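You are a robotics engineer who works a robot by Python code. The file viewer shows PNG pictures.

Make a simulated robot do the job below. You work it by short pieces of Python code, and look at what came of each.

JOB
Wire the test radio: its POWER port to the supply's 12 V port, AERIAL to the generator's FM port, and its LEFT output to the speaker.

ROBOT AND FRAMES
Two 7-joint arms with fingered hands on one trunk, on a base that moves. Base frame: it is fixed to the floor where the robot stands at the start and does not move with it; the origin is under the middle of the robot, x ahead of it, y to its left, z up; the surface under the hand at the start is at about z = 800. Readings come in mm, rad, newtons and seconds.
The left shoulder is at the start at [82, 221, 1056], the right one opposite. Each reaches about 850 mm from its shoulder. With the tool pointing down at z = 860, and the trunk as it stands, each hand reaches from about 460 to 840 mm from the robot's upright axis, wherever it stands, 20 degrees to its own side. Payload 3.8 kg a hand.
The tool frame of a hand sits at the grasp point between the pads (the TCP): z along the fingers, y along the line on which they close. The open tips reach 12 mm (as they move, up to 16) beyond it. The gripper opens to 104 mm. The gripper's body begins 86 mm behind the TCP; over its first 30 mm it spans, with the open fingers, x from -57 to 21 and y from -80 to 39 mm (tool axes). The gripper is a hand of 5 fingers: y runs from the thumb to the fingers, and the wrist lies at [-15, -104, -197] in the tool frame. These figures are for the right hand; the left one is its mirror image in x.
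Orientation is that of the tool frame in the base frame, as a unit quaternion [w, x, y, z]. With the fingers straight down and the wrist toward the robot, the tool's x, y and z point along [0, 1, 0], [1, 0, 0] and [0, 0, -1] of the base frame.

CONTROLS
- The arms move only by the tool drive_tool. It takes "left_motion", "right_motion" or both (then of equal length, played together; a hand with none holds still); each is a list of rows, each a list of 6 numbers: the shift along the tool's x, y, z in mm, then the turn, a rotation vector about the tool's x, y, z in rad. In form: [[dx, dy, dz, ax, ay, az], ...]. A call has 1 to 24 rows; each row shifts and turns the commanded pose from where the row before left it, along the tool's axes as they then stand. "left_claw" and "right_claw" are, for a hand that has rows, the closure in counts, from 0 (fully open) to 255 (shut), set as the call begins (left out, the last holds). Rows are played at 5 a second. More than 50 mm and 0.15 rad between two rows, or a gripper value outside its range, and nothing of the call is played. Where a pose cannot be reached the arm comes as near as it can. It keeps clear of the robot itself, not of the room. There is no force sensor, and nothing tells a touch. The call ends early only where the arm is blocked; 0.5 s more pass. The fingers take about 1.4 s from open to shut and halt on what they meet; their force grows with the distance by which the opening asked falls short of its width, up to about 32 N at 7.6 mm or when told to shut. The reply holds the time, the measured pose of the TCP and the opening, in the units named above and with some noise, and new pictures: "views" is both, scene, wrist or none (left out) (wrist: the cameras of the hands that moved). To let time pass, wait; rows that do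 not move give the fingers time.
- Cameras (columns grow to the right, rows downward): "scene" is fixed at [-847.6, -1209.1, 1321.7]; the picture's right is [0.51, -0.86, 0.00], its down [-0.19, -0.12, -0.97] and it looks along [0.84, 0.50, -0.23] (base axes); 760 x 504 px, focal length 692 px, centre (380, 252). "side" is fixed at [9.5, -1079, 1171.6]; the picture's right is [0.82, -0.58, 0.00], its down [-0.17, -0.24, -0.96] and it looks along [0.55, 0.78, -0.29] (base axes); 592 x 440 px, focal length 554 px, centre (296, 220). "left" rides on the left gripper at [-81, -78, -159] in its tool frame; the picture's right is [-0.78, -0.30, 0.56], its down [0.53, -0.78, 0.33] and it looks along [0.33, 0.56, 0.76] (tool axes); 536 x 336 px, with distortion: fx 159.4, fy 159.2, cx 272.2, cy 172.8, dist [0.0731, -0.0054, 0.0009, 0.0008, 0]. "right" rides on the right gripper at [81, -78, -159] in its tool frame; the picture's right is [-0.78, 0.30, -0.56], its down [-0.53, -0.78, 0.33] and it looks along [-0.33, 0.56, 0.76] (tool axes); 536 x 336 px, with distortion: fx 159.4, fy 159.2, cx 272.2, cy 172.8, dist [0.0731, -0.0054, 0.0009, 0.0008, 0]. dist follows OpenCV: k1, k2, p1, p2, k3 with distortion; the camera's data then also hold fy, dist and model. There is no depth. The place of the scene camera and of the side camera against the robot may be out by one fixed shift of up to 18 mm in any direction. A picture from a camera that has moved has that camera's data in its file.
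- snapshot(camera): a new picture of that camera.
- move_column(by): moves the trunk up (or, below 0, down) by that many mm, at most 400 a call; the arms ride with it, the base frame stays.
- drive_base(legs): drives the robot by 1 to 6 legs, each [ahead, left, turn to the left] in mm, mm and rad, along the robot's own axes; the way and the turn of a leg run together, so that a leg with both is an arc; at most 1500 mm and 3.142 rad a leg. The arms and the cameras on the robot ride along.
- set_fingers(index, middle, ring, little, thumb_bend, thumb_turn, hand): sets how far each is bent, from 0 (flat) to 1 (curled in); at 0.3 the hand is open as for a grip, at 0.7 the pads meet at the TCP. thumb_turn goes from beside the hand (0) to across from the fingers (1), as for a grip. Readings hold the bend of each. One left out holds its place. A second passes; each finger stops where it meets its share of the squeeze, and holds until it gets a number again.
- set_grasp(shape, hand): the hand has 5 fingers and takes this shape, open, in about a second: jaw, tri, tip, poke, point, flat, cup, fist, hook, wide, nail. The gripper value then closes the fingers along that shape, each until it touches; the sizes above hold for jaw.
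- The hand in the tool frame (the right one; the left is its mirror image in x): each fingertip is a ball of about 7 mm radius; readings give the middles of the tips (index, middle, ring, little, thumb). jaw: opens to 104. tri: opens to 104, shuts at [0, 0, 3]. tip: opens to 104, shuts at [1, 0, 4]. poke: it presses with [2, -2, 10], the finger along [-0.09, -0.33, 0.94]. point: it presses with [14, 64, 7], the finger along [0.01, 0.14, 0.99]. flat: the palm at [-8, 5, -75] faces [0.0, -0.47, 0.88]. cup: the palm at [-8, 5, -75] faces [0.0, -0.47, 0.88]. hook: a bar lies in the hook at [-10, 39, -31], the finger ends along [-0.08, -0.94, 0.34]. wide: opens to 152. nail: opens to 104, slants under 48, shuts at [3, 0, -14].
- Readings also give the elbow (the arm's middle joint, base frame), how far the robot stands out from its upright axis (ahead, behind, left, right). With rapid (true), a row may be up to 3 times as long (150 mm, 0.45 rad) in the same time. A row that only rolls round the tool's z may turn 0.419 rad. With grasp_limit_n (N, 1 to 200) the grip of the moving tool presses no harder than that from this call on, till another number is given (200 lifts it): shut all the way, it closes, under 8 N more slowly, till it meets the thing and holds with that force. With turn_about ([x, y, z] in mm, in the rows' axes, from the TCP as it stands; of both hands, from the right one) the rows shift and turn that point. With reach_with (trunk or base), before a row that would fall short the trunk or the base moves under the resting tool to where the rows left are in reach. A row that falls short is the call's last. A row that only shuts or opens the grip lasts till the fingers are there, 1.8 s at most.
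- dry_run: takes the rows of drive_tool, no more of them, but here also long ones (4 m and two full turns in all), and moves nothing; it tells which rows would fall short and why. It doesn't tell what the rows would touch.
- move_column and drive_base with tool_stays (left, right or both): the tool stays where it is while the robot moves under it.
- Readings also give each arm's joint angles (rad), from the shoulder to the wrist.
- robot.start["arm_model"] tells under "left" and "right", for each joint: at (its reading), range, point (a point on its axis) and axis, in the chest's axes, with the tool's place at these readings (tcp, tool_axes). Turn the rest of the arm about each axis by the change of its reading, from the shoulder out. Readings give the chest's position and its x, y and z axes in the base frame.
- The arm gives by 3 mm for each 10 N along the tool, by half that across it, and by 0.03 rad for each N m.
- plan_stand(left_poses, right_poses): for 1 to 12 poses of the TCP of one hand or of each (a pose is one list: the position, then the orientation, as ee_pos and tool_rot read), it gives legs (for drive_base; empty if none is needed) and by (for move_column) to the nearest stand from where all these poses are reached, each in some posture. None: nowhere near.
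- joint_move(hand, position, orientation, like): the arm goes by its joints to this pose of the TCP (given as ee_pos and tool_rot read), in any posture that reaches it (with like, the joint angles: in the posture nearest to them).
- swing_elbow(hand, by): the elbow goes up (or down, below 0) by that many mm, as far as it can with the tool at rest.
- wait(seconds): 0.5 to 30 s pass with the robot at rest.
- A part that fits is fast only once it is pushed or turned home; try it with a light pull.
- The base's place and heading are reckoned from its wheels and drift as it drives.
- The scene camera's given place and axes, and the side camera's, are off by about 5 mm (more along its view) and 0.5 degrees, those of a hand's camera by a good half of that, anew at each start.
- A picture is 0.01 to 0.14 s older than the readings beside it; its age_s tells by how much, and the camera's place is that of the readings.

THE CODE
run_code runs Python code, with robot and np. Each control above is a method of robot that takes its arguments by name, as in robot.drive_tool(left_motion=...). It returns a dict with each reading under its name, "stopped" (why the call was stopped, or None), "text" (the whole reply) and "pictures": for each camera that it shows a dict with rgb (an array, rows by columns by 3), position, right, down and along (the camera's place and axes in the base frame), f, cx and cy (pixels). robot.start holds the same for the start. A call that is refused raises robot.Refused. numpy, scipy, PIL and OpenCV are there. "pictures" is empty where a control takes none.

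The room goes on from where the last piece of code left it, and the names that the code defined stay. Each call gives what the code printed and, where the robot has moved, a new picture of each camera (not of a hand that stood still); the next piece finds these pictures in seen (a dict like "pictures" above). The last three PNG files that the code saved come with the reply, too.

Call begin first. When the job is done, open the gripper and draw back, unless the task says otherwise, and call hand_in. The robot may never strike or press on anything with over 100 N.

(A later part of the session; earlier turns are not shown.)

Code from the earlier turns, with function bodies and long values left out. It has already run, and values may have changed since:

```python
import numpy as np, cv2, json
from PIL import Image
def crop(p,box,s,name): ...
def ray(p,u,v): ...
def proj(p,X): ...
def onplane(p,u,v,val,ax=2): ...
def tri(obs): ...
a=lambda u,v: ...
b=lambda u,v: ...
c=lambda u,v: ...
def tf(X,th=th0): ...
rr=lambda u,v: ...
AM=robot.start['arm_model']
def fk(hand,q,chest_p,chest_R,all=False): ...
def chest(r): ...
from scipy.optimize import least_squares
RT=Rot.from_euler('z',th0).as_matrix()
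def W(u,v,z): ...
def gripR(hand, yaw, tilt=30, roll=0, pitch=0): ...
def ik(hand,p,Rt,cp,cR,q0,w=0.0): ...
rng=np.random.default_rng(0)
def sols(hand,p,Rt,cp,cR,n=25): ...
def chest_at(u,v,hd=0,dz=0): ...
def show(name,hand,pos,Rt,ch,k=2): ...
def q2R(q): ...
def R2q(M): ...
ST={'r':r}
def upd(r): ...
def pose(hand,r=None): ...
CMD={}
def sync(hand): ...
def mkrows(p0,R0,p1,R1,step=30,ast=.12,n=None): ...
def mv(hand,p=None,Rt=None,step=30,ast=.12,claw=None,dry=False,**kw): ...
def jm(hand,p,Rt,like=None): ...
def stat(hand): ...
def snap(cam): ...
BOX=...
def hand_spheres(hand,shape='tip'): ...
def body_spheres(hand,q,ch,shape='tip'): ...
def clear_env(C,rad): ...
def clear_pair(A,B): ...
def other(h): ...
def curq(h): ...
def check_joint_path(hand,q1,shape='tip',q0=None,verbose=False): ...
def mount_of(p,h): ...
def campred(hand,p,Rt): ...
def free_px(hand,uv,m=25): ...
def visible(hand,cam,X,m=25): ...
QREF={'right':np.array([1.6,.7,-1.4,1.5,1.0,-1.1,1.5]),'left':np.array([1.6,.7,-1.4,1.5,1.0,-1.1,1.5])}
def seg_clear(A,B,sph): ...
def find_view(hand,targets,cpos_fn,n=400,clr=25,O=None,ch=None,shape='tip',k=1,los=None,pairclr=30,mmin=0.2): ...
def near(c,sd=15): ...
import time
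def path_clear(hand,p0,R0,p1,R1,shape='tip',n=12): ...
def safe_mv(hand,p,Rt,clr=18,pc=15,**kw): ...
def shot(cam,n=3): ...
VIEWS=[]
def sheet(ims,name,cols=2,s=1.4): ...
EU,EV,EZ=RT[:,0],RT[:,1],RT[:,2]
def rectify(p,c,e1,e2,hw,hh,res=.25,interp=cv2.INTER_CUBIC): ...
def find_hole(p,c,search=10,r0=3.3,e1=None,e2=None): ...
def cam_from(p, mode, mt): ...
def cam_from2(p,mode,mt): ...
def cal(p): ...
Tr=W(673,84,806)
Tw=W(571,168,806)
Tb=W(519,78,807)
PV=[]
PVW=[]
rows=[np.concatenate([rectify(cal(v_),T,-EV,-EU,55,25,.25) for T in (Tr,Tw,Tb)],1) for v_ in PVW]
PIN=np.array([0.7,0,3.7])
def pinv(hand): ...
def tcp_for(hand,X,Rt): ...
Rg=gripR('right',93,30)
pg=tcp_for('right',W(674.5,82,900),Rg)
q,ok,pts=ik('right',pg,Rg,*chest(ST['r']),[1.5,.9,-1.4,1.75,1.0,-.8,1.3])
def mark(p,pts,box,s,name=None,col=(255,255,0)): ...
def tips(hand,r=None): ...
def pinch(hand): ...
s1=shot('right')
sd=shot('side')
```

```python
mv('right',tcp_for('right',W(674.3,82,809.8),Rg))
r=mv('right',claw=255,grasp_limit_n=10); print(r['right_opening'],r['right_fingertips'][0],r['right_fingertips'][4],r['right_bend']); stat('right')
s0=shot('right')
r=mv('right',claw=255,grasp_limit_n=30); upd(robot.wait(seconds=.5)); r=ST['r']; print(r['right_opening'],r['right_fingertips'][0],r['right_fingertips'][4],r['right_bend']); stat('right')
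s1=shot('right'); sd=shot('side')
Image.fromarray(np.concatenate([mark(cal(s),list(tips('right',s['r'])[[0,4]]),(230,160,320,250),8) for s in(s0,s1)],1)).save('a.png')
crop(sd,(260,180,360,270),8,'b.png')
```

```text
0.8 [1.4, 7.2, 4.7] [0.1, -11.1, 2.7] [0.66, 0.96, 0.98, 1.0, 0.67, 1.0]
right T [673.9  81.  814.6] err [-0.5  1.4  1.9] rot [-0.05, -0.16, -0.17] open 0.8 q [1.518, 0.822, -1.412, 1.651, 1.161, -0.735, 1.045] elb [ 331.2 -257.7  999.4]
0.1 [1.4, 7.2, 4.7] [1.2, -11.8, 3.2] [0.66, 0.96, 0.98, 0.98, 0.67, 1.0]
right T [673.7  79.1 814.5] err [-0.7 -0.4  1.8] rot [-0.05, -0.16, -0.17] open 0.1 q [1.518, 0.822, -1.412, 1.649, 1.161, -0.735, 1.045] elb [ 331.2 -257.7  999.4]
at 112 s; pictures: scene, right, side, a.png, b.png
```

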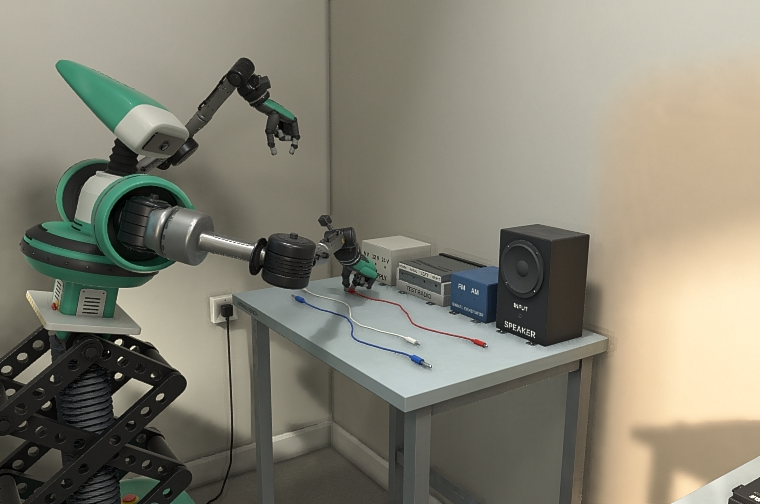

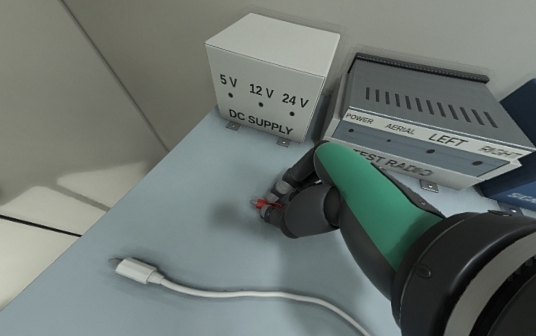

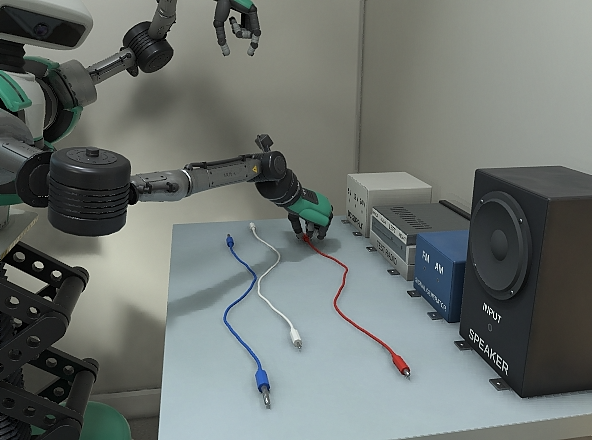

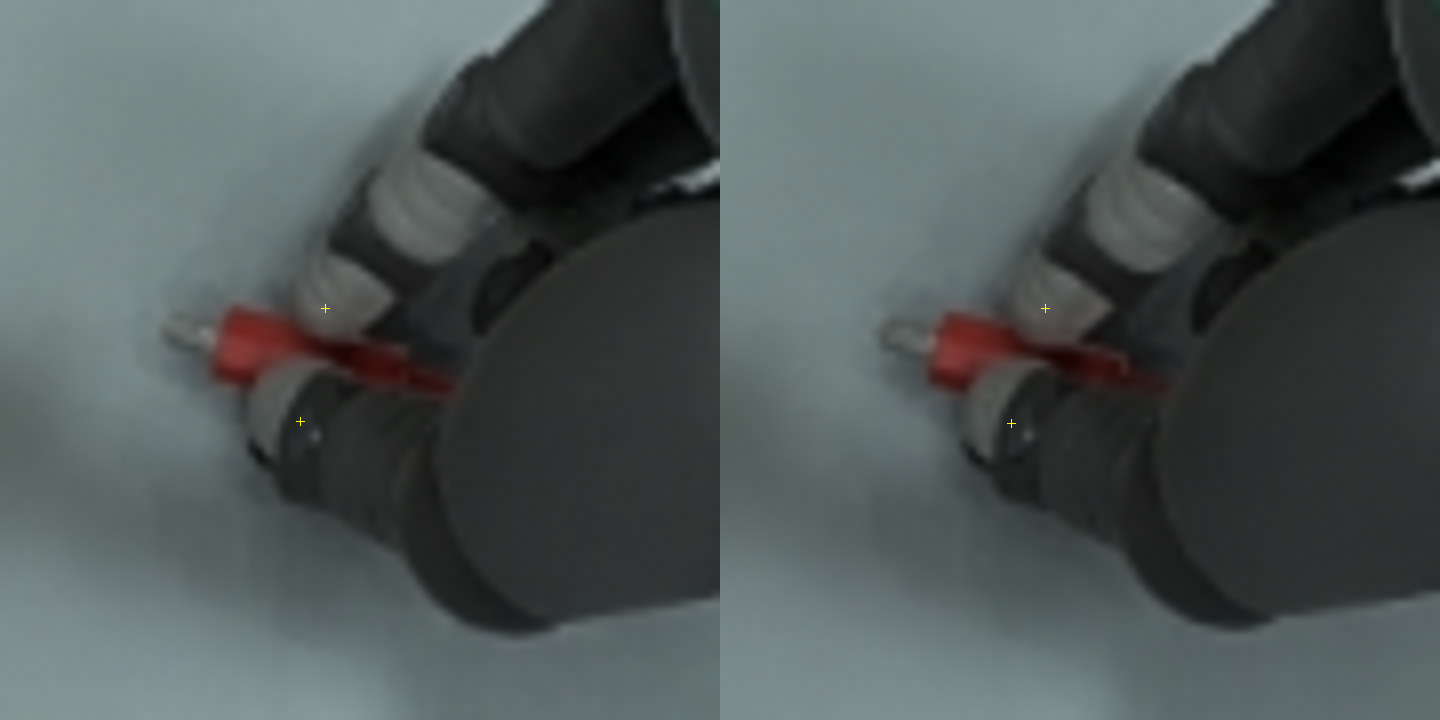

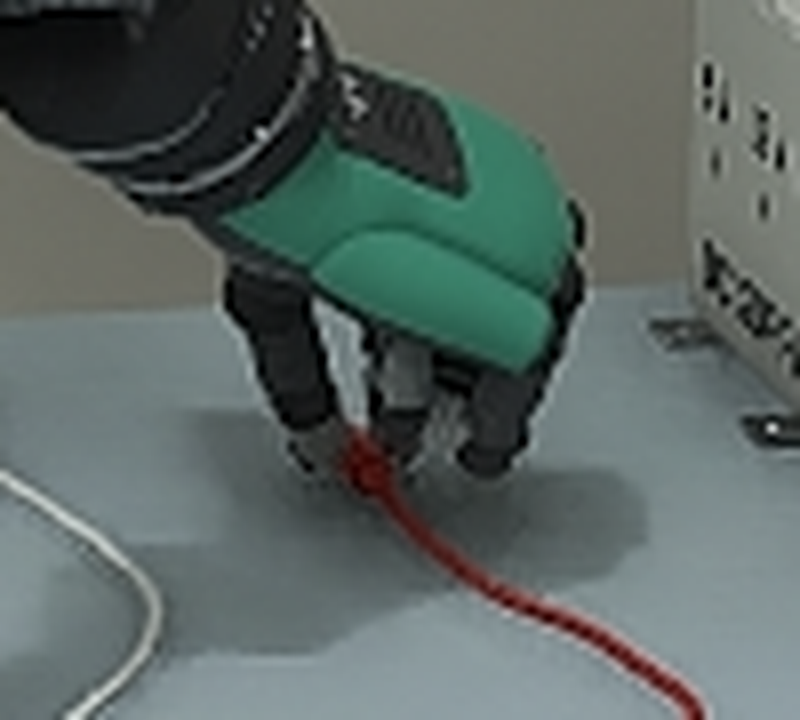

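```python
mv('right',claw=185)
mv('right',CMD['right'][0]+W(0,0,30),step=10)
upd(robot.set_grasp(shape='nail',hand='right'))
PIN=np.array([3.,0,-14.3])
Rg=gripR('right',92,20)
mv('right',tcp_for('right',W(674.3,82,832),Rg),Rg,claw=192); r=upd(robot.wait(seconds=1)); stat('right'); print(r['right_fingertips'])
s1=shot('right'); sd=shot('side')
mark(cal(s1),list(tips('right')[[0,4]])+[W(674.5,82,806),W(674.5,97,806)],(220,150,330,260),8,'a.png')
crop(sd,(260,180,360,270),8,'b.png')
ims=[rectify(cal(VIEWS[i]),W(794.5,145,830),-EV,-EZ,80,45,.2) for i in(0,1)]
Image.fromarray(np.clip(np.concatenate(ims,0),0,255).astype(np.uint8)).save('c.png')
```

```text
right T [673.8  85.8 817.5] err [-0.5  1.7 -0. ] rot [0.35, 0.06, 0.13] open 25.6 q [1.595, 0.754, -1.461, 1.658, 1.042, -0.899, 1.122] elb [ 348.1 -243.7 1014.8]
[[2.6, 19.9, -13.5], [-8.8, -4.1, -47.1], [-25.3, -7.6, -55.9], [-35.9, -8.0, -61.5], [2.1, -21.2, -15.6]]
at 117 s; pictures: scene, right, side, a.png, b.png, c.png
```

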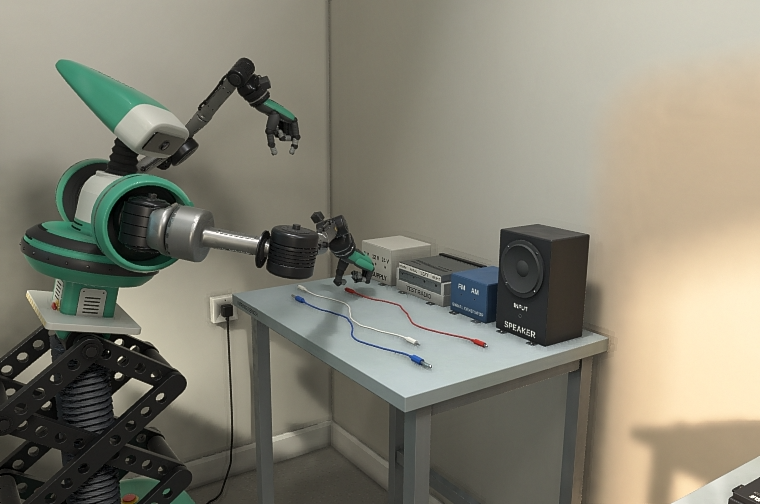

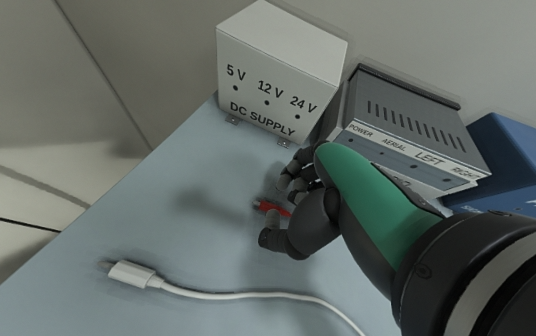

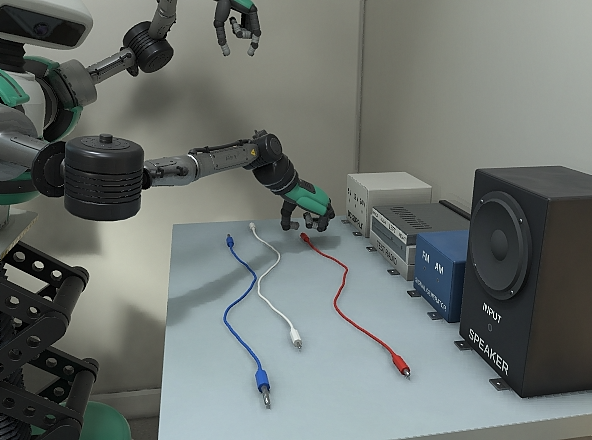

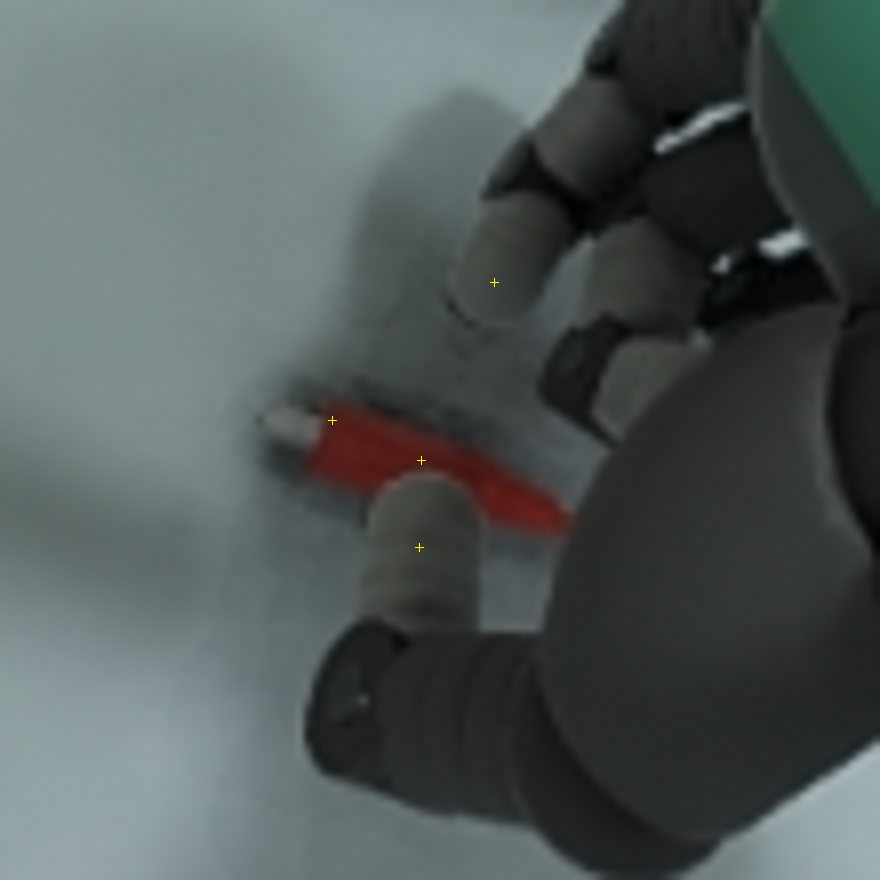

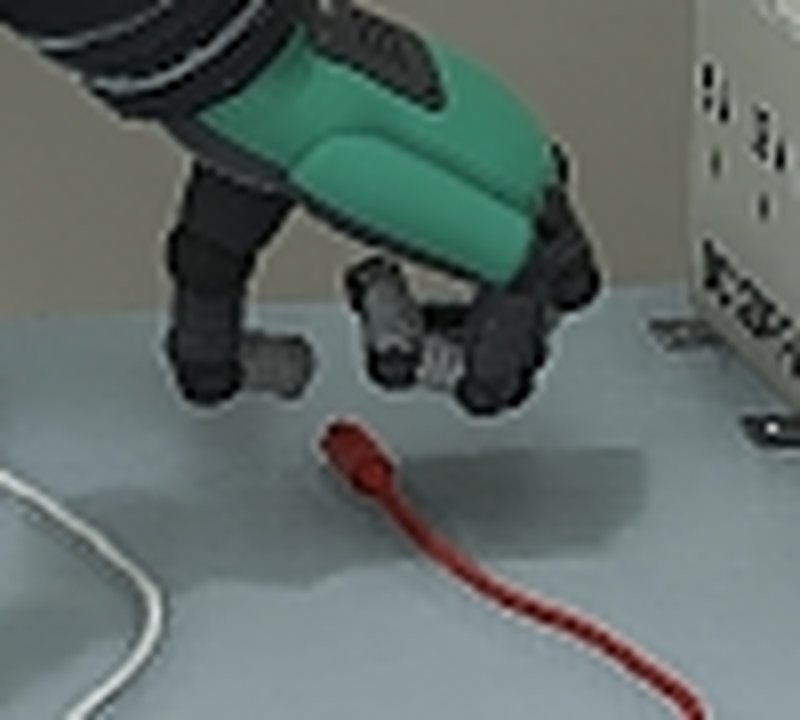

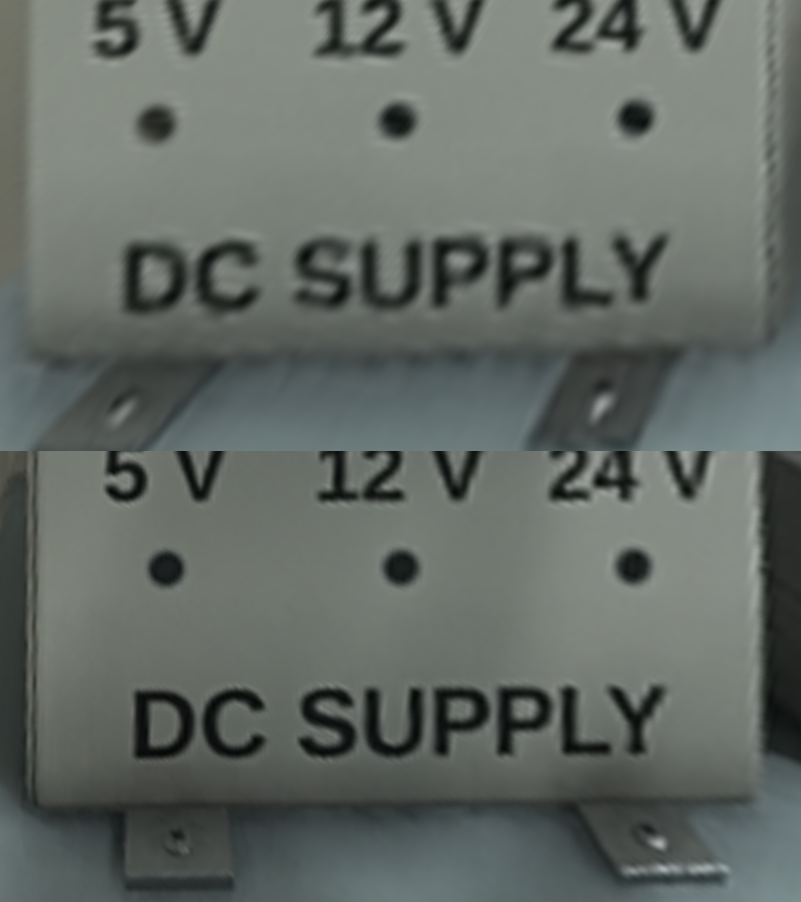

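```python
def topview(p,c,hw=35,hh=20,res=.1,name=None,grid=10):
    im=np.clip(rectify(p,W(*c),-EV,-EU,hw,hh,res),0,255).astype(np.uint8).copy()
    for v in np.arange(np.ceil((c[1]-hw)/grid)*grid,c[1]+hw,grid):
        x=int(round((c[1]+hw-v)/res)); cv2.putText(im,'%d'%v,(x-12,12),0,.4,(255,255,0),1)
        for u in np.arange(np.ceil((c[0]-hh)/grid)*grid,c[0]+hh,grid):
            y=int(round((c[0]+hh-u)/res)); cv2.drawMarker(im,(x,y),(255,255,0),cv2.MARKER_CROSS,5,1); cv2.putText(im,'%d'%u,(0,y+4),0,.4,(255,255,0),1)
    if name: Image.fromarray(im).save(name)
    return im
for z in [822,816,813,811.5,810,808.5,807]:
    r=mv('right',tcp_for('right',W(673.5,82.5,z),Rg),step=8); e=pose('right')[0]-CMD['right'][0]
    print(z,tf(pinch('right')),RT.T@e,r['right_opening'],r['right_fingertips'][0],r['right_fingertips'][4],'fk',tf(fk('right',curq('right'),*chest(r))[0])[2])
    if e[2]>1.6 and z<815: break
s2=shot('right'); sd=shot('side')
Image.fromarray(np.concatenate([topview(cal(s),(675,85,809)) for s in (s1,s2)],0)).save('a.png')
crop(sd,(260,180,360,270),8,'b.png')
```

```text
822 [673.3  83.8 823.4] [-0.2  1.4  1.4] 26.3 [3.9, 20.3, -14.0] [2.1, -21.2, -15.6] fk 810.6652526445465
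816 [673.4  83.4 817. ] [-0.1  1.   1. ] 26.3 [3.9, 20.3, -14.0] [2.1, -21.2, -15.6] fk 804.0076001086793
813 [673.4  81.1 813.3] [-0.1 -1.3  0.3] 26.3 [3.9, 20.3, -14.0] [2.1, -21.2, -15.6] fk 800.6762609903124
811.5 [673.7  83.8 811.9] [0.2 1.4 0.4] 26.3 [3.9, 20.3, -14.0] [2.1, -21.2, -15.6] fk 799.9930291637895
810 [673.7  83.5 811.5] [0.2 1.  1.5] 26.3 [3.9, 20.3, -14.0] [2.1, -21.2, -15.6] fk 798.155927661915
808.5 [673.4  83.1 808.7] [-0.1  0.7  0.2] 26.3 [3.9, 20.3, -14.0] [2.1, -21.2, -15.6] fk 796.0879460617068
807 [673.4  82.4 808.9] [-0.1  0.   1.9] 26.3 [3.9, 20.3, -14.0] [2.1, -21.2, -15.6] fk 795.909753415094
at 121 s; pictures: scene, right, side, a.png, b.png
```

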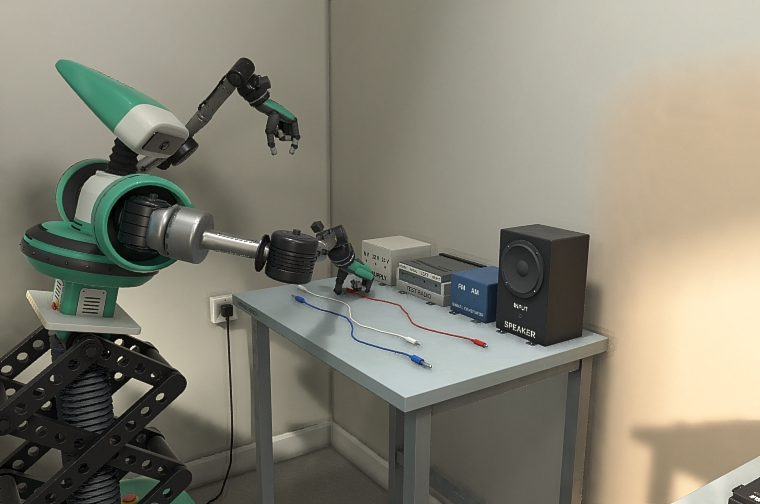

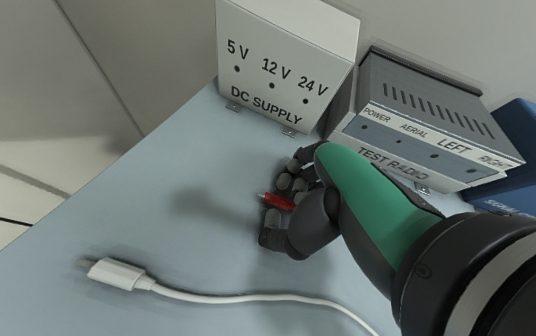

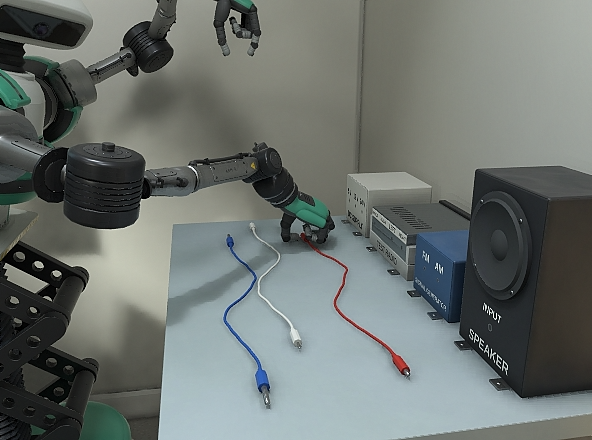

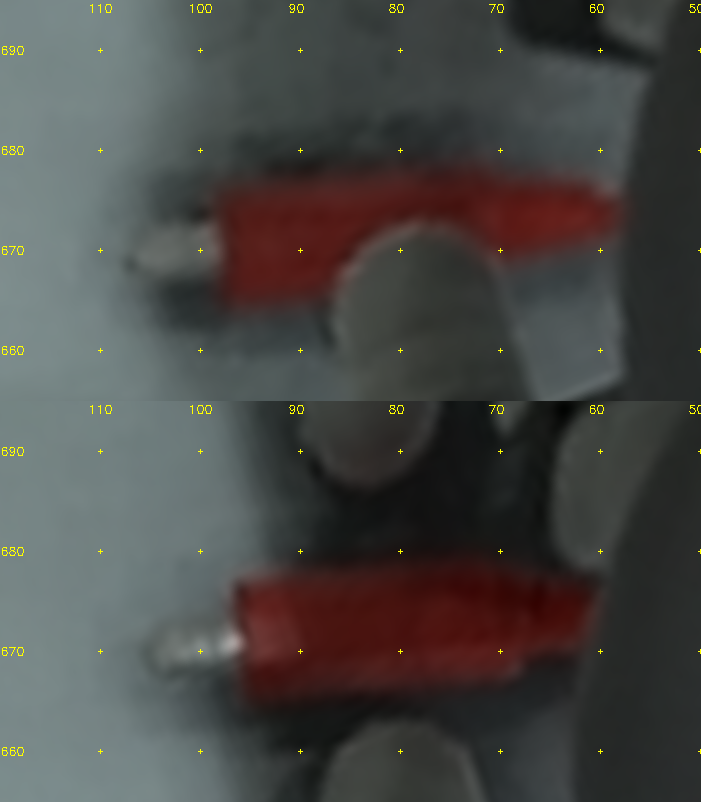

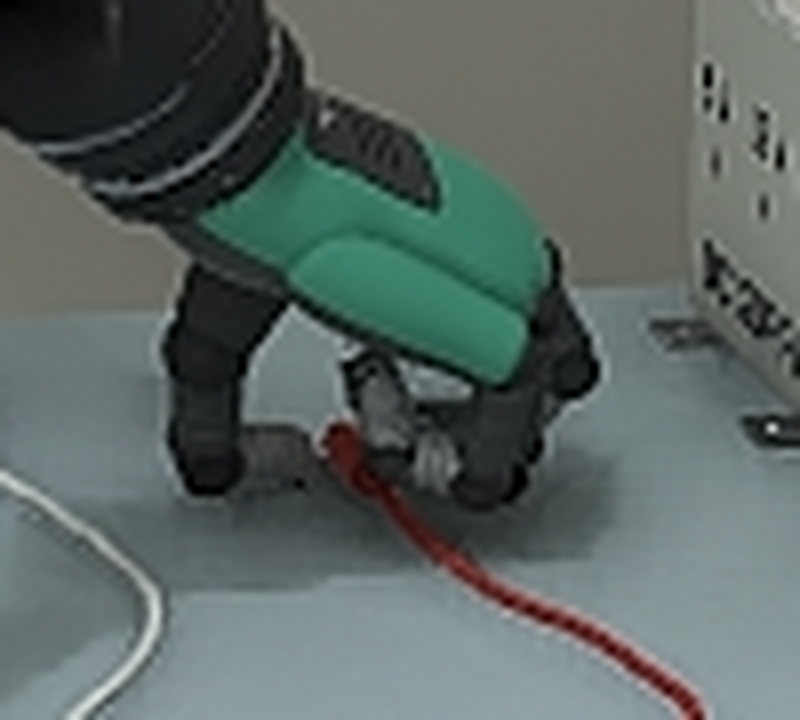

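```python
def gs(hand):
    r=ST['r']; t=np.array(r[hand+'_fingertips']); print('open',r[hand+'_opening'],t[0],t[4],'dist %.1f'%np.linalg.norm(t[0]-t[4]),'pinch',tf(pinch(hand)))
r=mv('right',claw=255,grasp_limit_n=5); gs('right')
r=upd(robot.wait(seconds=.5)); gs('right')
s0=shot('right')
r=mv('right',CMD['right'][0]+W(0,0,10),step=5); gs('right')
s1=shot('right')
r=mv('right',claw=255,grasp_limit_n=25); upd(robot.wait(seconds=.6)); gs('right')
s2=shot('right'); sd=shot('side')
Image.fromarray(np.concatenate([mark(cal(s),list(tips('right',s['r'])[[0,4]]),(245,170,315,240),7) for s in(s0,s1,s2)],1)).save('a.png')
crop(sd,(260,180,360,270),8,'b.png')
```

```text
open 8.0 [  2.8   9.2 -13.2] [  2.4 -14.2 -14.5] dist 23.4 pinch [673.5  82.5 809.3]
open 6.3 [  3.4   8.7 -12.9] [  3.2 -12.8 -14.3] dist 21.5 pinch [673.2  82.4 809. ]
open 6.2 [  3.4   8.7 -12.9] [  3.2 -12.8 -14.3] dist 21.5 pinch [672.3  82.5 816.8]
open 4.2 [  4.3   8.  -12.7] [  1.9 -13.4 -14.8] dist 21.6 pinch [672.5  82.8 816.9]
at 125 s; pictures: scene, right, side, a.png, b.png
```

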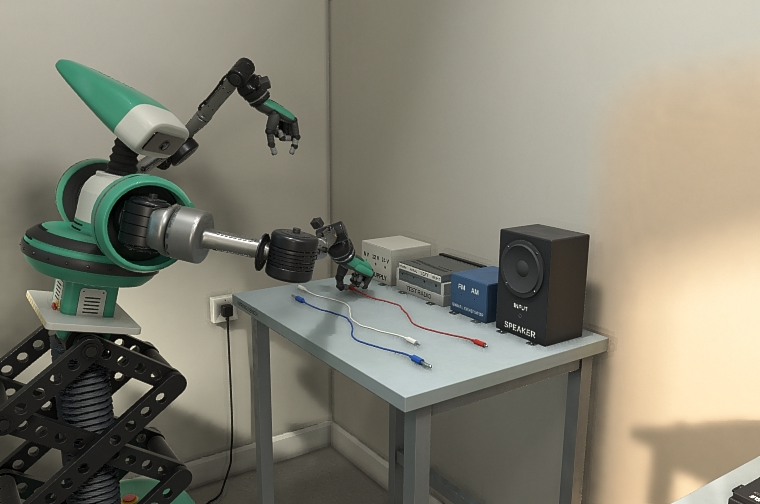

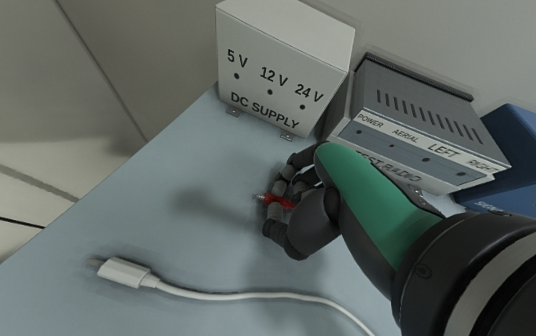

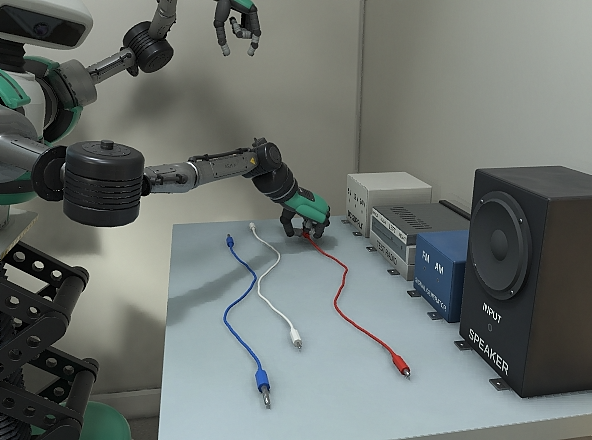

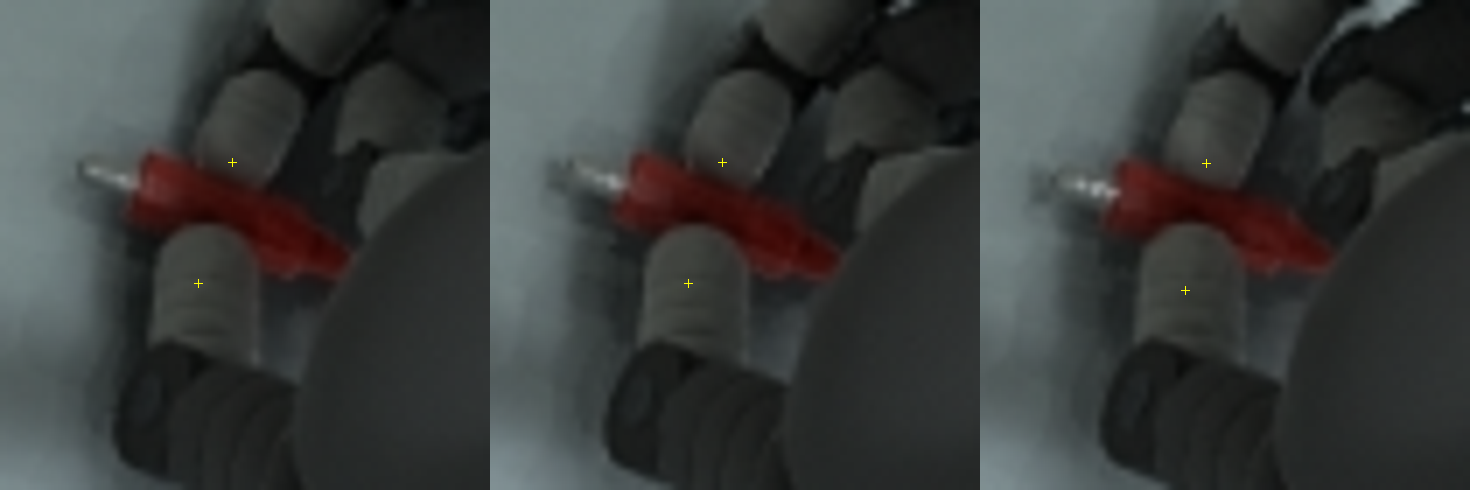

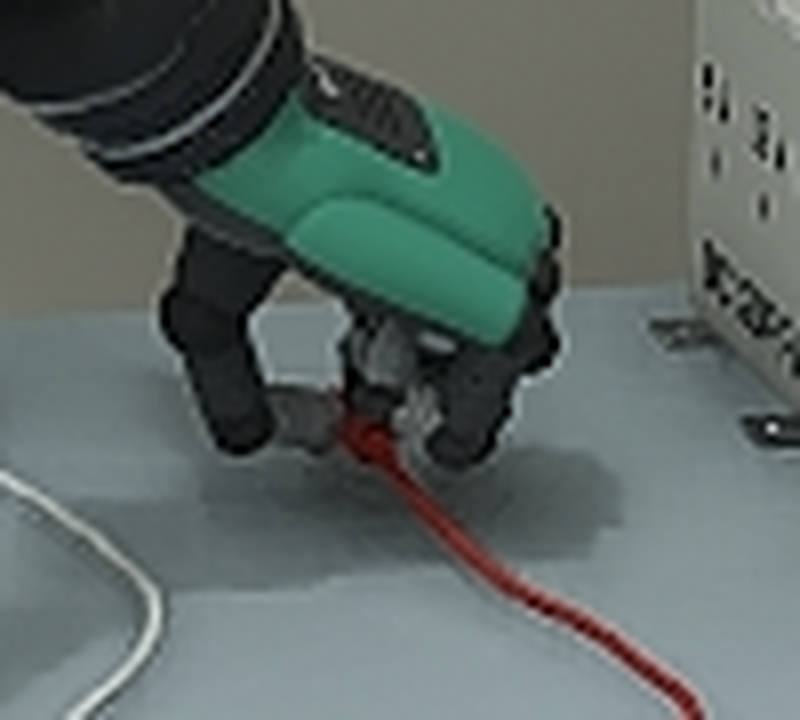

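```python
_hs0=hand_spheres
def hand_spheres(hand,shape='tip'):
    if shape!='tip': return _hs0(hand,shape)
    s=_hs0('right','none'); s=np.r_[s,np.array([(0,-45,-18,13),(0,-48,-45,15),(2,-18,-14,9),(3,14,-14,8),(3,32,-18,10),(3,45,-35,11)],float)]
    if hand=='left': s[:,0]*=-1
    return s
mv('right',tcp_for('right',W(672.5,82,852),Rg),step=12)
Ri=gripR('right',1,20,28); Xi=W(730,145,855)
print(path_clear('right',*CMD['right'],tcp_for('right',Xi,Ri),Ri))
mv('right',tcp_for('right',Xi,Ri),Ri,dry=True)
r=mv('right',tcp_for('right',Xi,Ri),Ri,step=12,ast=.08); stat('right'); gs('right')
s2=shot('right'); sd=shot('side')
mark(cal(s2),list(tips('right')[[0,4]]),(220,150,330,260),8,'a.png')
crop(sd,(220,100,420,300),5,'b.png')
```

```text
(33.04679753978735, 113.94583581081329)
every row is in reach
right T [730.6 151.7 843.2] err [-1.3 -0.1  1. ] rot [-0.01, -0.12, 0.17] open 4.3 q [1.656, 0.106, -1.299, 0.974, 0.963, -1.62, 2.548] elb [ 411.2  -63.5 1021. ]
open 4.3 [  4.3   8.  -12.7] [  4.2 -13.2 -15. ] dist 21.3 pinch [728.7 144.9 856. ]
at 131 s; pictures: scene, right, side, a.png, b.png
```

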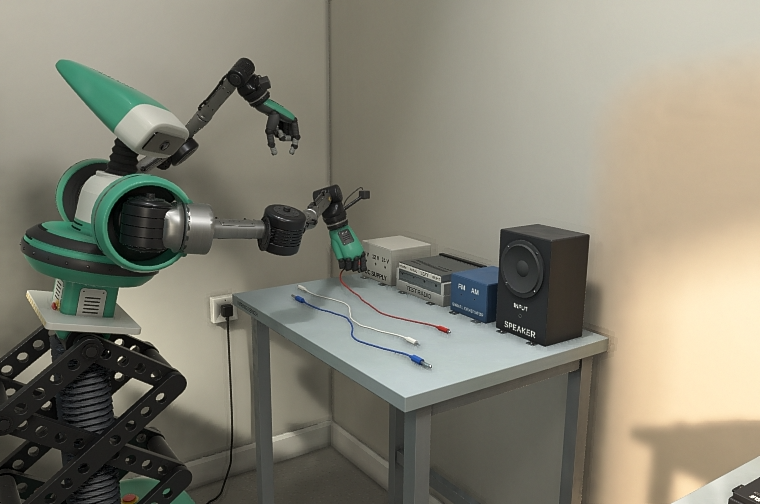

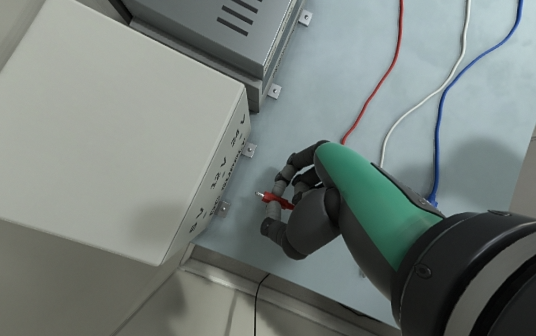

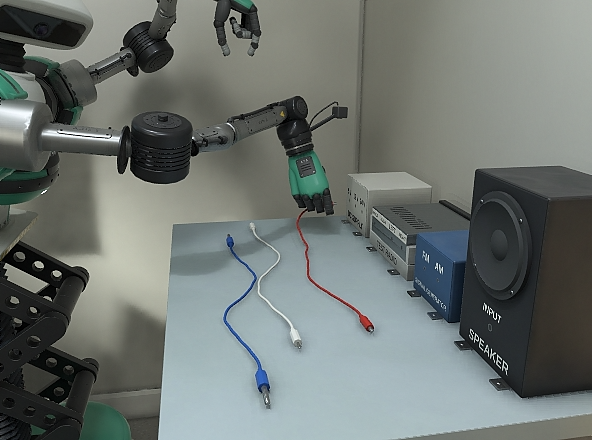

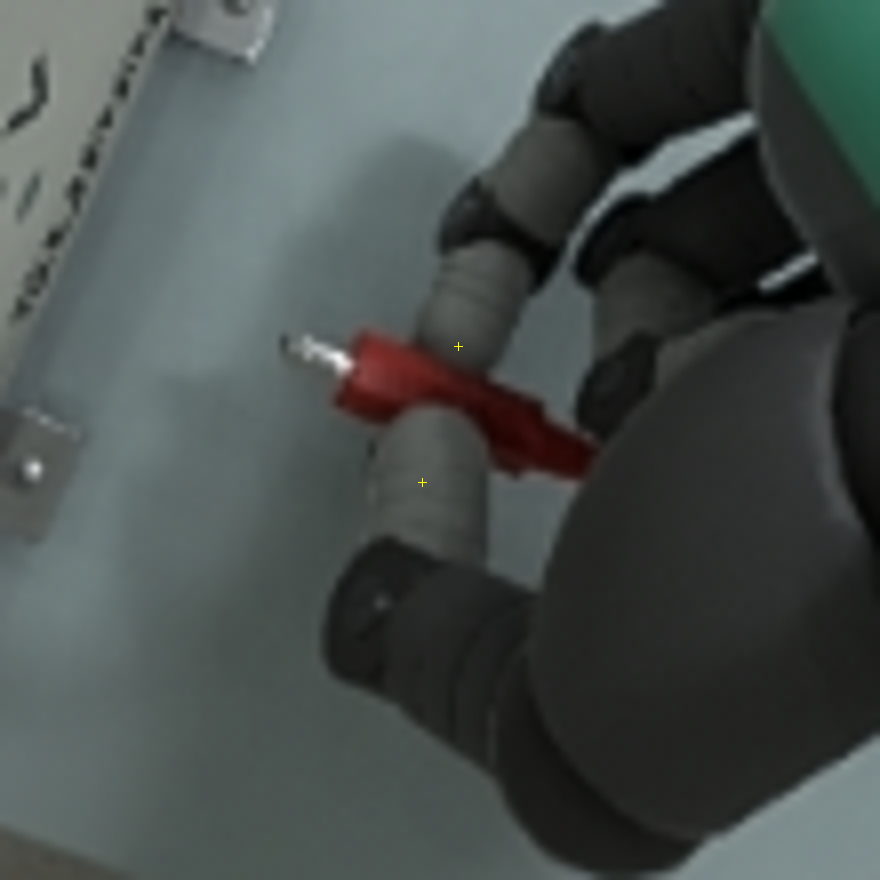

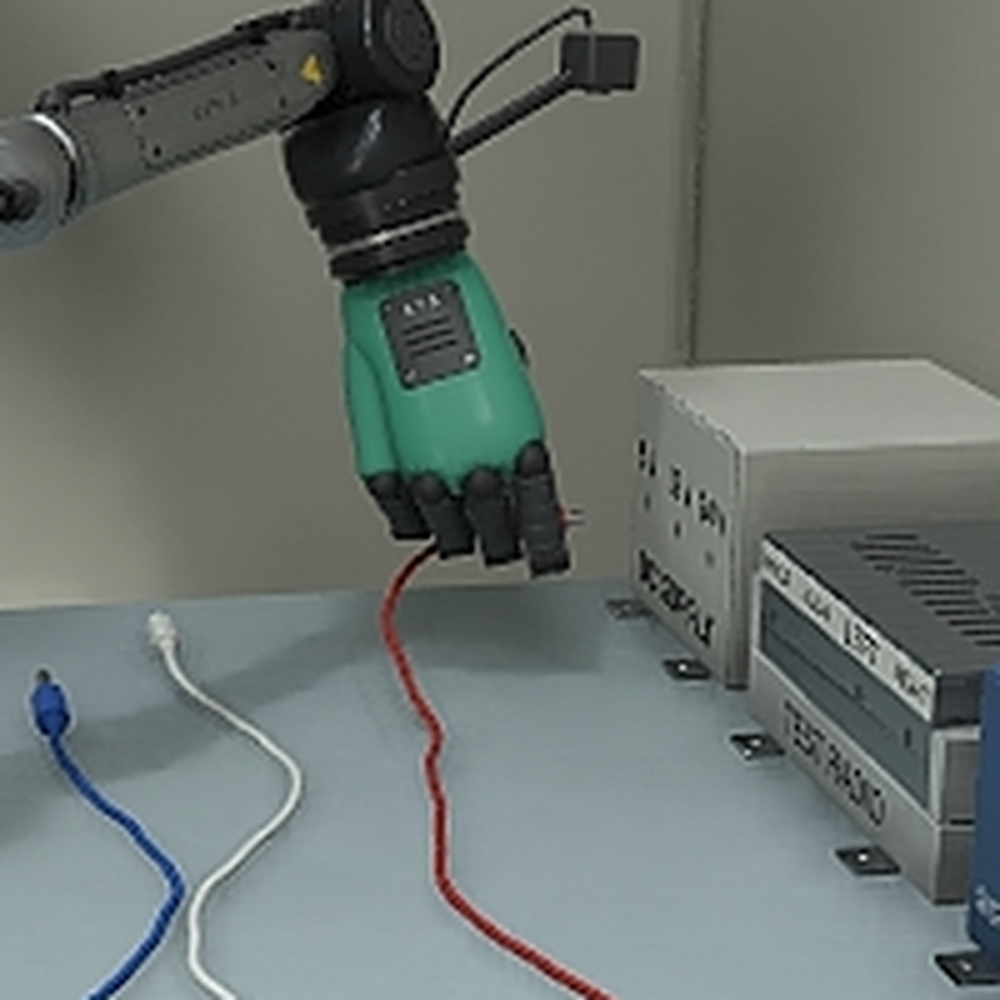

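```python
PORT={'5V':(793.0,191.8,851.5),'12V':(794.5,145.2,851.2),'24V':(795.3,98.2,851.1),'POWER':(796.2,16.1,851.2),'AERIAL':(796.9,-31.1,851.4),'LEFT':(797.2,-77.2,851.4),'RIGHT':(797.8,-123.8,851.4)}
BOX['supply']=([792,70,800],[905,220,908]);BOX['radio']=([794,-160,800],[935,50,890]);BOX['table']=([405,-535,760],[955,242,803])
def swept(hand,poses):
    ch=chest(ST['r']); Cs=[];rs=[]
    for p,Rt in poses:
        q,ok,_=ik(hand,p,Rt,*ch,curq(hand)); C,rad=body_spheres(hand,q,ch); Cs.append(C);rs.append(rad)
    return np.concatenate(Cs),np.concatenate(rs)
O=swept('right',[(tcp_for('right',W(u,145,851),Ri),Ri) for u in(725,755,782)])
res=[]
for c_ in [(730,255,850),(715,240,855),(745,265,850),(700,260,860)]:
    s=find_view('left',[W(*PORT['12V']),W(740,145,852)],near(c_,10),n=80,O=O,clr=22,pairclr=20,k=2)
    for x in s:
        res.append(x); Bs=body_spheres('left',x[3],chest(ST['r'])); print(c_,round(x[0]),'tcp',tf(x[1]),'cam',tf(x[4]),x[3].round(2).tolist(),clear_env(*Bs),round(clear_pair(Bs,O)),'elb',tf(fk('left',x[3],*chest(ST['r']),True)[2][3]),proj(campred('left',x[1],x[2]),W(*PORT['12V'])))
```

```text
at 131 s; pictures: none, as the robot has not moved
```

```python
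def env_d(C,rad):
    Ct=C@RT; out=[]
    for k,(lo,hi) in BOX.items():
        qd=np.maximum(np.array(lo)-Ct,Ct-np.array(hi))
        out.append(np.linalg.norm(np.maximum(qd,0),axis=1)+np.minimum(qd.max(1),0)-rad)
    return np.min(out,0)
def opt_view(hand,targets,cdes,O,ch=None,clr=22,pc=20,starts=12,shape='tip',wc=(1,1,1),q0s=None,los=None,mpx=28):
    ch=ch or chest(ST['r']); rg=np.array(AM[hand]['range']); lo=rg[:,0]+.2;hi=rg[:,1]-.2; targets=np.atleast_2d(targets); hs=hand_spheres(hand,shape); cdes=W(*cdes)
    t=np.linspace(0,1,7)[:,None]; rad=np.r_[hs[:,3],[85,60,50,42,42,42,45.],[60,55,65.]]
    def parts(q):
        p,Rt,pts,axs=fk(hand,q,*ch,True); C=np.r_[p+hs[:,:3]@Rt.T,pts[3]+(pts[5]-pts[3])*t,pts[1]+(pts[3]-pts[1])*t[3:6]]
        cam=campred(hand,p,Rt); d=targets-cam['position']; c=np.stack([d@cam['right'],d@cam['down'],d@cam['along']],1); c/=np.linalg.norm(c,axis=1)[:,None]
        if hand=='left': c[:,0]*=-1
        lim=(264-mpx)/159.4/1.09
        vis=np.r_[(-c[:,0]-lim*c[:,2])/np.hypot(1,lim),(c[:,0]-lim*c[:,2])/np.hypot(1,lim),(-c[:,1]-(172-mpx)/159.2/1.12*c[:,2])*.75,(c[:,1]-(163-mpx)/159.2/1.12*c[:,2])*.75,np.minimum(c[:,0]+.2*c[:,2],c[:,1]+.33*c[:,2])]
        dp=(np.linalg.norm(C[:,None]-O[0][None],axis=2)-rad[:,None]-O[1][None]).min(1)
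        return cam,env_d(C,rad),dp,vis,p,Rt,pts
    def f(q):
        cam,de,dp,vis,p,Rt,pts=parts(q)
        return np.r_[(RT.T@(cam['position']-cdes))*.3*np.array(wc),np.maximum(clr-de,0)*2,np.maximum(pc-dp,0)*2,np.maximum(vis,0)*400,(q-QREF[hand])*1.5]
    out=[]
    for i in range(starts):
        q0=np.clip((q0s if q0s is not None else QREF[hand])+rng.normal(0,1,7)*np.array([.3,.3,.4,.3,1.2,.6,1.4])*(i>0),lo+.01,hi-.01)
        s=least_squares(f,q0,bounds=(lo,hi),max_nfev=60); cam,de,dp,vis,p,Rt,pts=parts(s.x)
        out.append(dict(cost=s.cost,q=s.x,p=p,R=Rt,cam=tf(cam['position']),env=de.min(),pair=dp.min(),vis=vis.max(),elb=tf(pts[3]),px=proj(cam,targets[0])))
    out.sort(key=lambda o:o['cost']); return out
def pv(o): print('cost %.0f'%o['cost'],'cam',o['cam'].round(),'tcp',tf(o['p']).round(),'env %.0f pair %.0f vis %.2f'%(o['env'],o['pair'],o['vis']),o['q'].round(2).tolist(),'elb',o['elb'].round(),'px',o['px'].round())
t=time.time()
res=opt_view('left',[W(*PORT['12V']),W(750,145,852)],(730,245,850),O)
for o in res[:6]: pv(o)
print(time.time()-t)
```

```text
cost 62 cam [697. 249. 858.] tcp [860. 213. 958.] env 22 pair 20 vis 0.00 [1.17, 0.17, -0.54, 0.85, -0.41, 0.51, 0.17] elb [362. 414. 907.] px [420. 117.]
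cost 79 cam [692. 238. 859.] tcp [858. 220. 960.] env 22 pair 20 vis 0.00 [1.27, 0.33, -0.98, 0.94, 0.59, 0.44, -0.43] elb [366. 452. 929.] px [436. 119.]
cost 99 cam [686. 244. 856.] tcp [858. 225. 945.] env 21 pair 20 vis 0.00 [1.19, 0.31, -0.8, 1.01, 0.23, 0.28, -0.26] elb [357. 449. 911.] px [400. 108.]
cost 100 cam [691. 246. 874.] tcp [879. 261. 823.] env 22 pair 34 vis 0.00 [1.32, 0.32, -1.07, 0.78, 1.17, -0.01, -0.19] elb [373. 446. 939.] px [401.  89.]
cost 111 cam [689. 232. 873.] tcp [875. 263. 824.] env 22 pair 22 vis 0.00 [1.38, 0.37, -1.27, 0.88, -0.61, -0.19, 1.75] elb [374. 458. 949.] px [401.  88.]
cost 112 cam [690. 233. 875.] tcp [875. 263. 823.] env 22 pair 22 vis 0.00 [1.49, 0.38, -1.5, 0.87, -0.64, -0.21, 1.98] elb [382. 462. 973.] px [400.  87.]
4.670216798782349
at 131 s; pictures: none, as the robot has not moved
```

```python
ob=res[0]
pvia=ob['p']+W(-50,70,70); qv,ok,pts=ik('left',pvia,ob['R'],*chest(ST['r']),ob['q']); print(qv.round(2).tolist(),ok,tf(pts[3]))
print(check_joint_path('left',qv,verbose=True))
print(path_clear('left',pvia,ob['R'],ob['p'],ob['R']))
```

```text
[1.1, 0.52, -0.62, 1.33, -0.4, 0.32, 0.47] True [327.4 510.8 908.5]
0.0 [ 558.2  232.5 1171.4] (57.80645168769581, 'wallL', 45) 110
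0.07 [ 602.4  221.  1171.7] (56.951209066239926, 'wallL', 45) 99
0.14 [ 644.7  214.9 1174.3] (56.074248227763064, 'wallL', 45) 92
0.21 [ 684.1  214.  1178.1] (55.17647398292564, 'wallL', 45) 82
0.29 [ 719.7  217.9 1181.8] (54.25877872785867, 'wallL', 45) 83
0.36 [ 751.   225.7 1184.5] (53.32204027473841, 'wallL', 45) 93
0.43 [ 777.3  236.2 1185. ] (52.367119921572964, 'wallL', 45) 107
0.5 [ 798.2  247.9 1182.6] (51.3948607715534, 'wallL', 45) 114
0.57 [ 813.9  259.6 1176.5] (50.40608631109109, 'wallL', 45) 87
0.64 [ 824.5  270.  1166. ] (49.401599254321695, 'wallL', 45) 62
0.71 [ 830.2  278.2 1150.5] (48.3821806603961, 'wallL', 45) 44
0.79 [ 831.4  283.5 1129.4] (47.348589328310254, 'wallL', 45) 43
0.86 [ 828.3  285.8 1102.2] (46.30156147234584, 'wallL', 45) 61
0.93 [ 821.1  285.4 1068.5] (45.24181067942794, 'wallL', 45) 87
1.0 [ 809.7  282.9 1028.2] (44.17002814783274, 'wallL', 45) 80
[44.17002814783274, 43.46596696246655]
(21.84297246054576, 39.11489614331977)
at 131 s; pictures: none, as the robot has not moved
```

```python
qm=(curq('left')+qv)/2; pm,Rm=fk('left',qm,*chest(ST['r']))
jm('left',pm,Rm,qm); stat('left')
jm('left',pvia,ob['R'],qv); stat('left')
mv('left',ob['p'],ob['R'],step=15); upd(robot.wait(seconds=.5)); stat('left'); stat('right')
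sl=shot('left'); sr=shot('right')
crop(sl,(330,40,536,240),5,'a.png')
```

```text
left T [ 798.3  247.  1182.1] err [ 0.  -0.9 -0.5] rot [0.01, -0.16, 0.03] open 33.2 q [2.417, 0.616, -1.977, 1.466, 0.496, -0.49, 1.606] elb [ 329.7  521.7 1194. ]
Traceback (most recent call last):
  File "code28", line 4, in <module>
    jm('left',pvia,ob['R'],qv); stat('left')
    ~~^^^^^^^^^^^^^^^^^^^^^^^^
  File "code7", line 37, in jm
    r=upd(robot.joint_move(hand=hand,position=[float(x) for x in p],orientation=R2q(Rt),**kw)); CMD[hand]=(np.array(p,float),Rt); return r
          ~~~~~~~~~~~~~~~~^^^^^^^^^^^^^^^^^^^^^^^^^^^^^^^^^^^^^^^^^^^^^^^^^^^^^^^^^^^^^^^^^^^
Refused: it found no way there; nothing moved
at 133 s; pictures: scene, left, side
```

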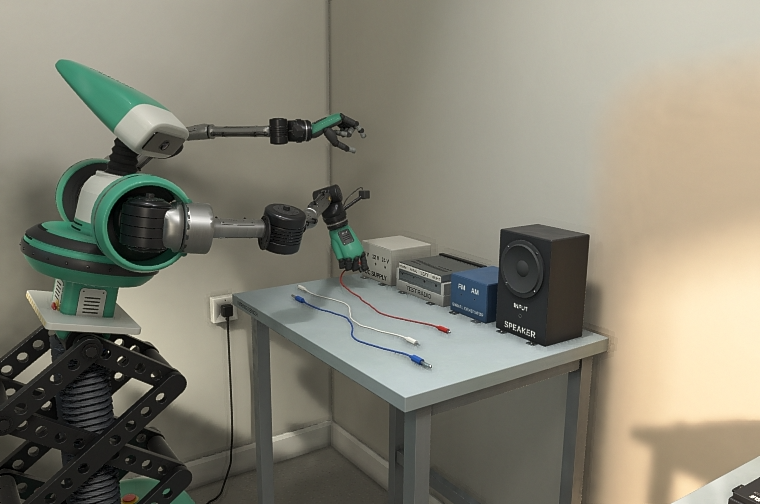

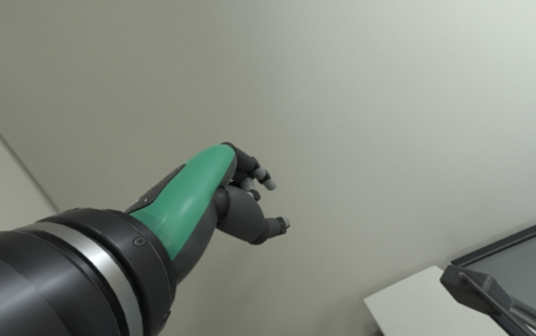

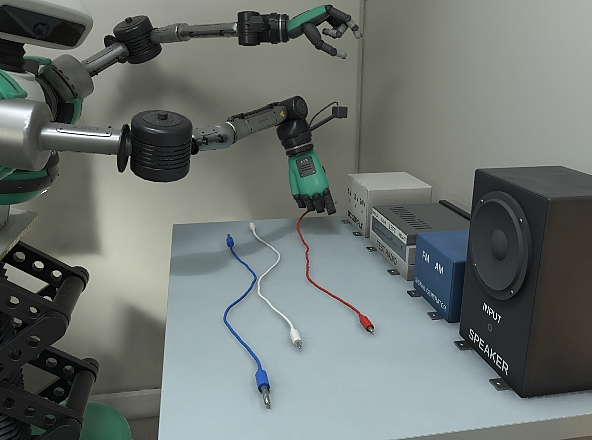

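```python
p0,R0=CMD['left']; pv1=pvia+W(-10,20,70)
print(path_clear('left',p0,R0,pv1,ob['R']),path_clear('left',pv1,ob['R'],pvia,ob['R']))
rows=mkrows(p0,R0,pv1,ob['R'],n=10)+mkrows(pv1,ob['R'],pvia,ob['R'],n=3)+mkrows(pvia,ob['R'],ob['p'],ob['R'],n=5)
print(robot.dry_run(left_motion=rows)['text'])
```

```text
(142.55716948562156, 58.76525969616223) (118.63906339351942, 80.1621860057586)
every row is in reach
left fingertips at the last pose, as now bent (base frame): [[863.0, -187.0, 975.0], [838.0, -134.0, 965.0], [841.0, -119.0, 975.0], [841.0, -108.0, 983.0], [881.0, -157.0, 940.0]]
at 133 s; pictures: scene, side
```

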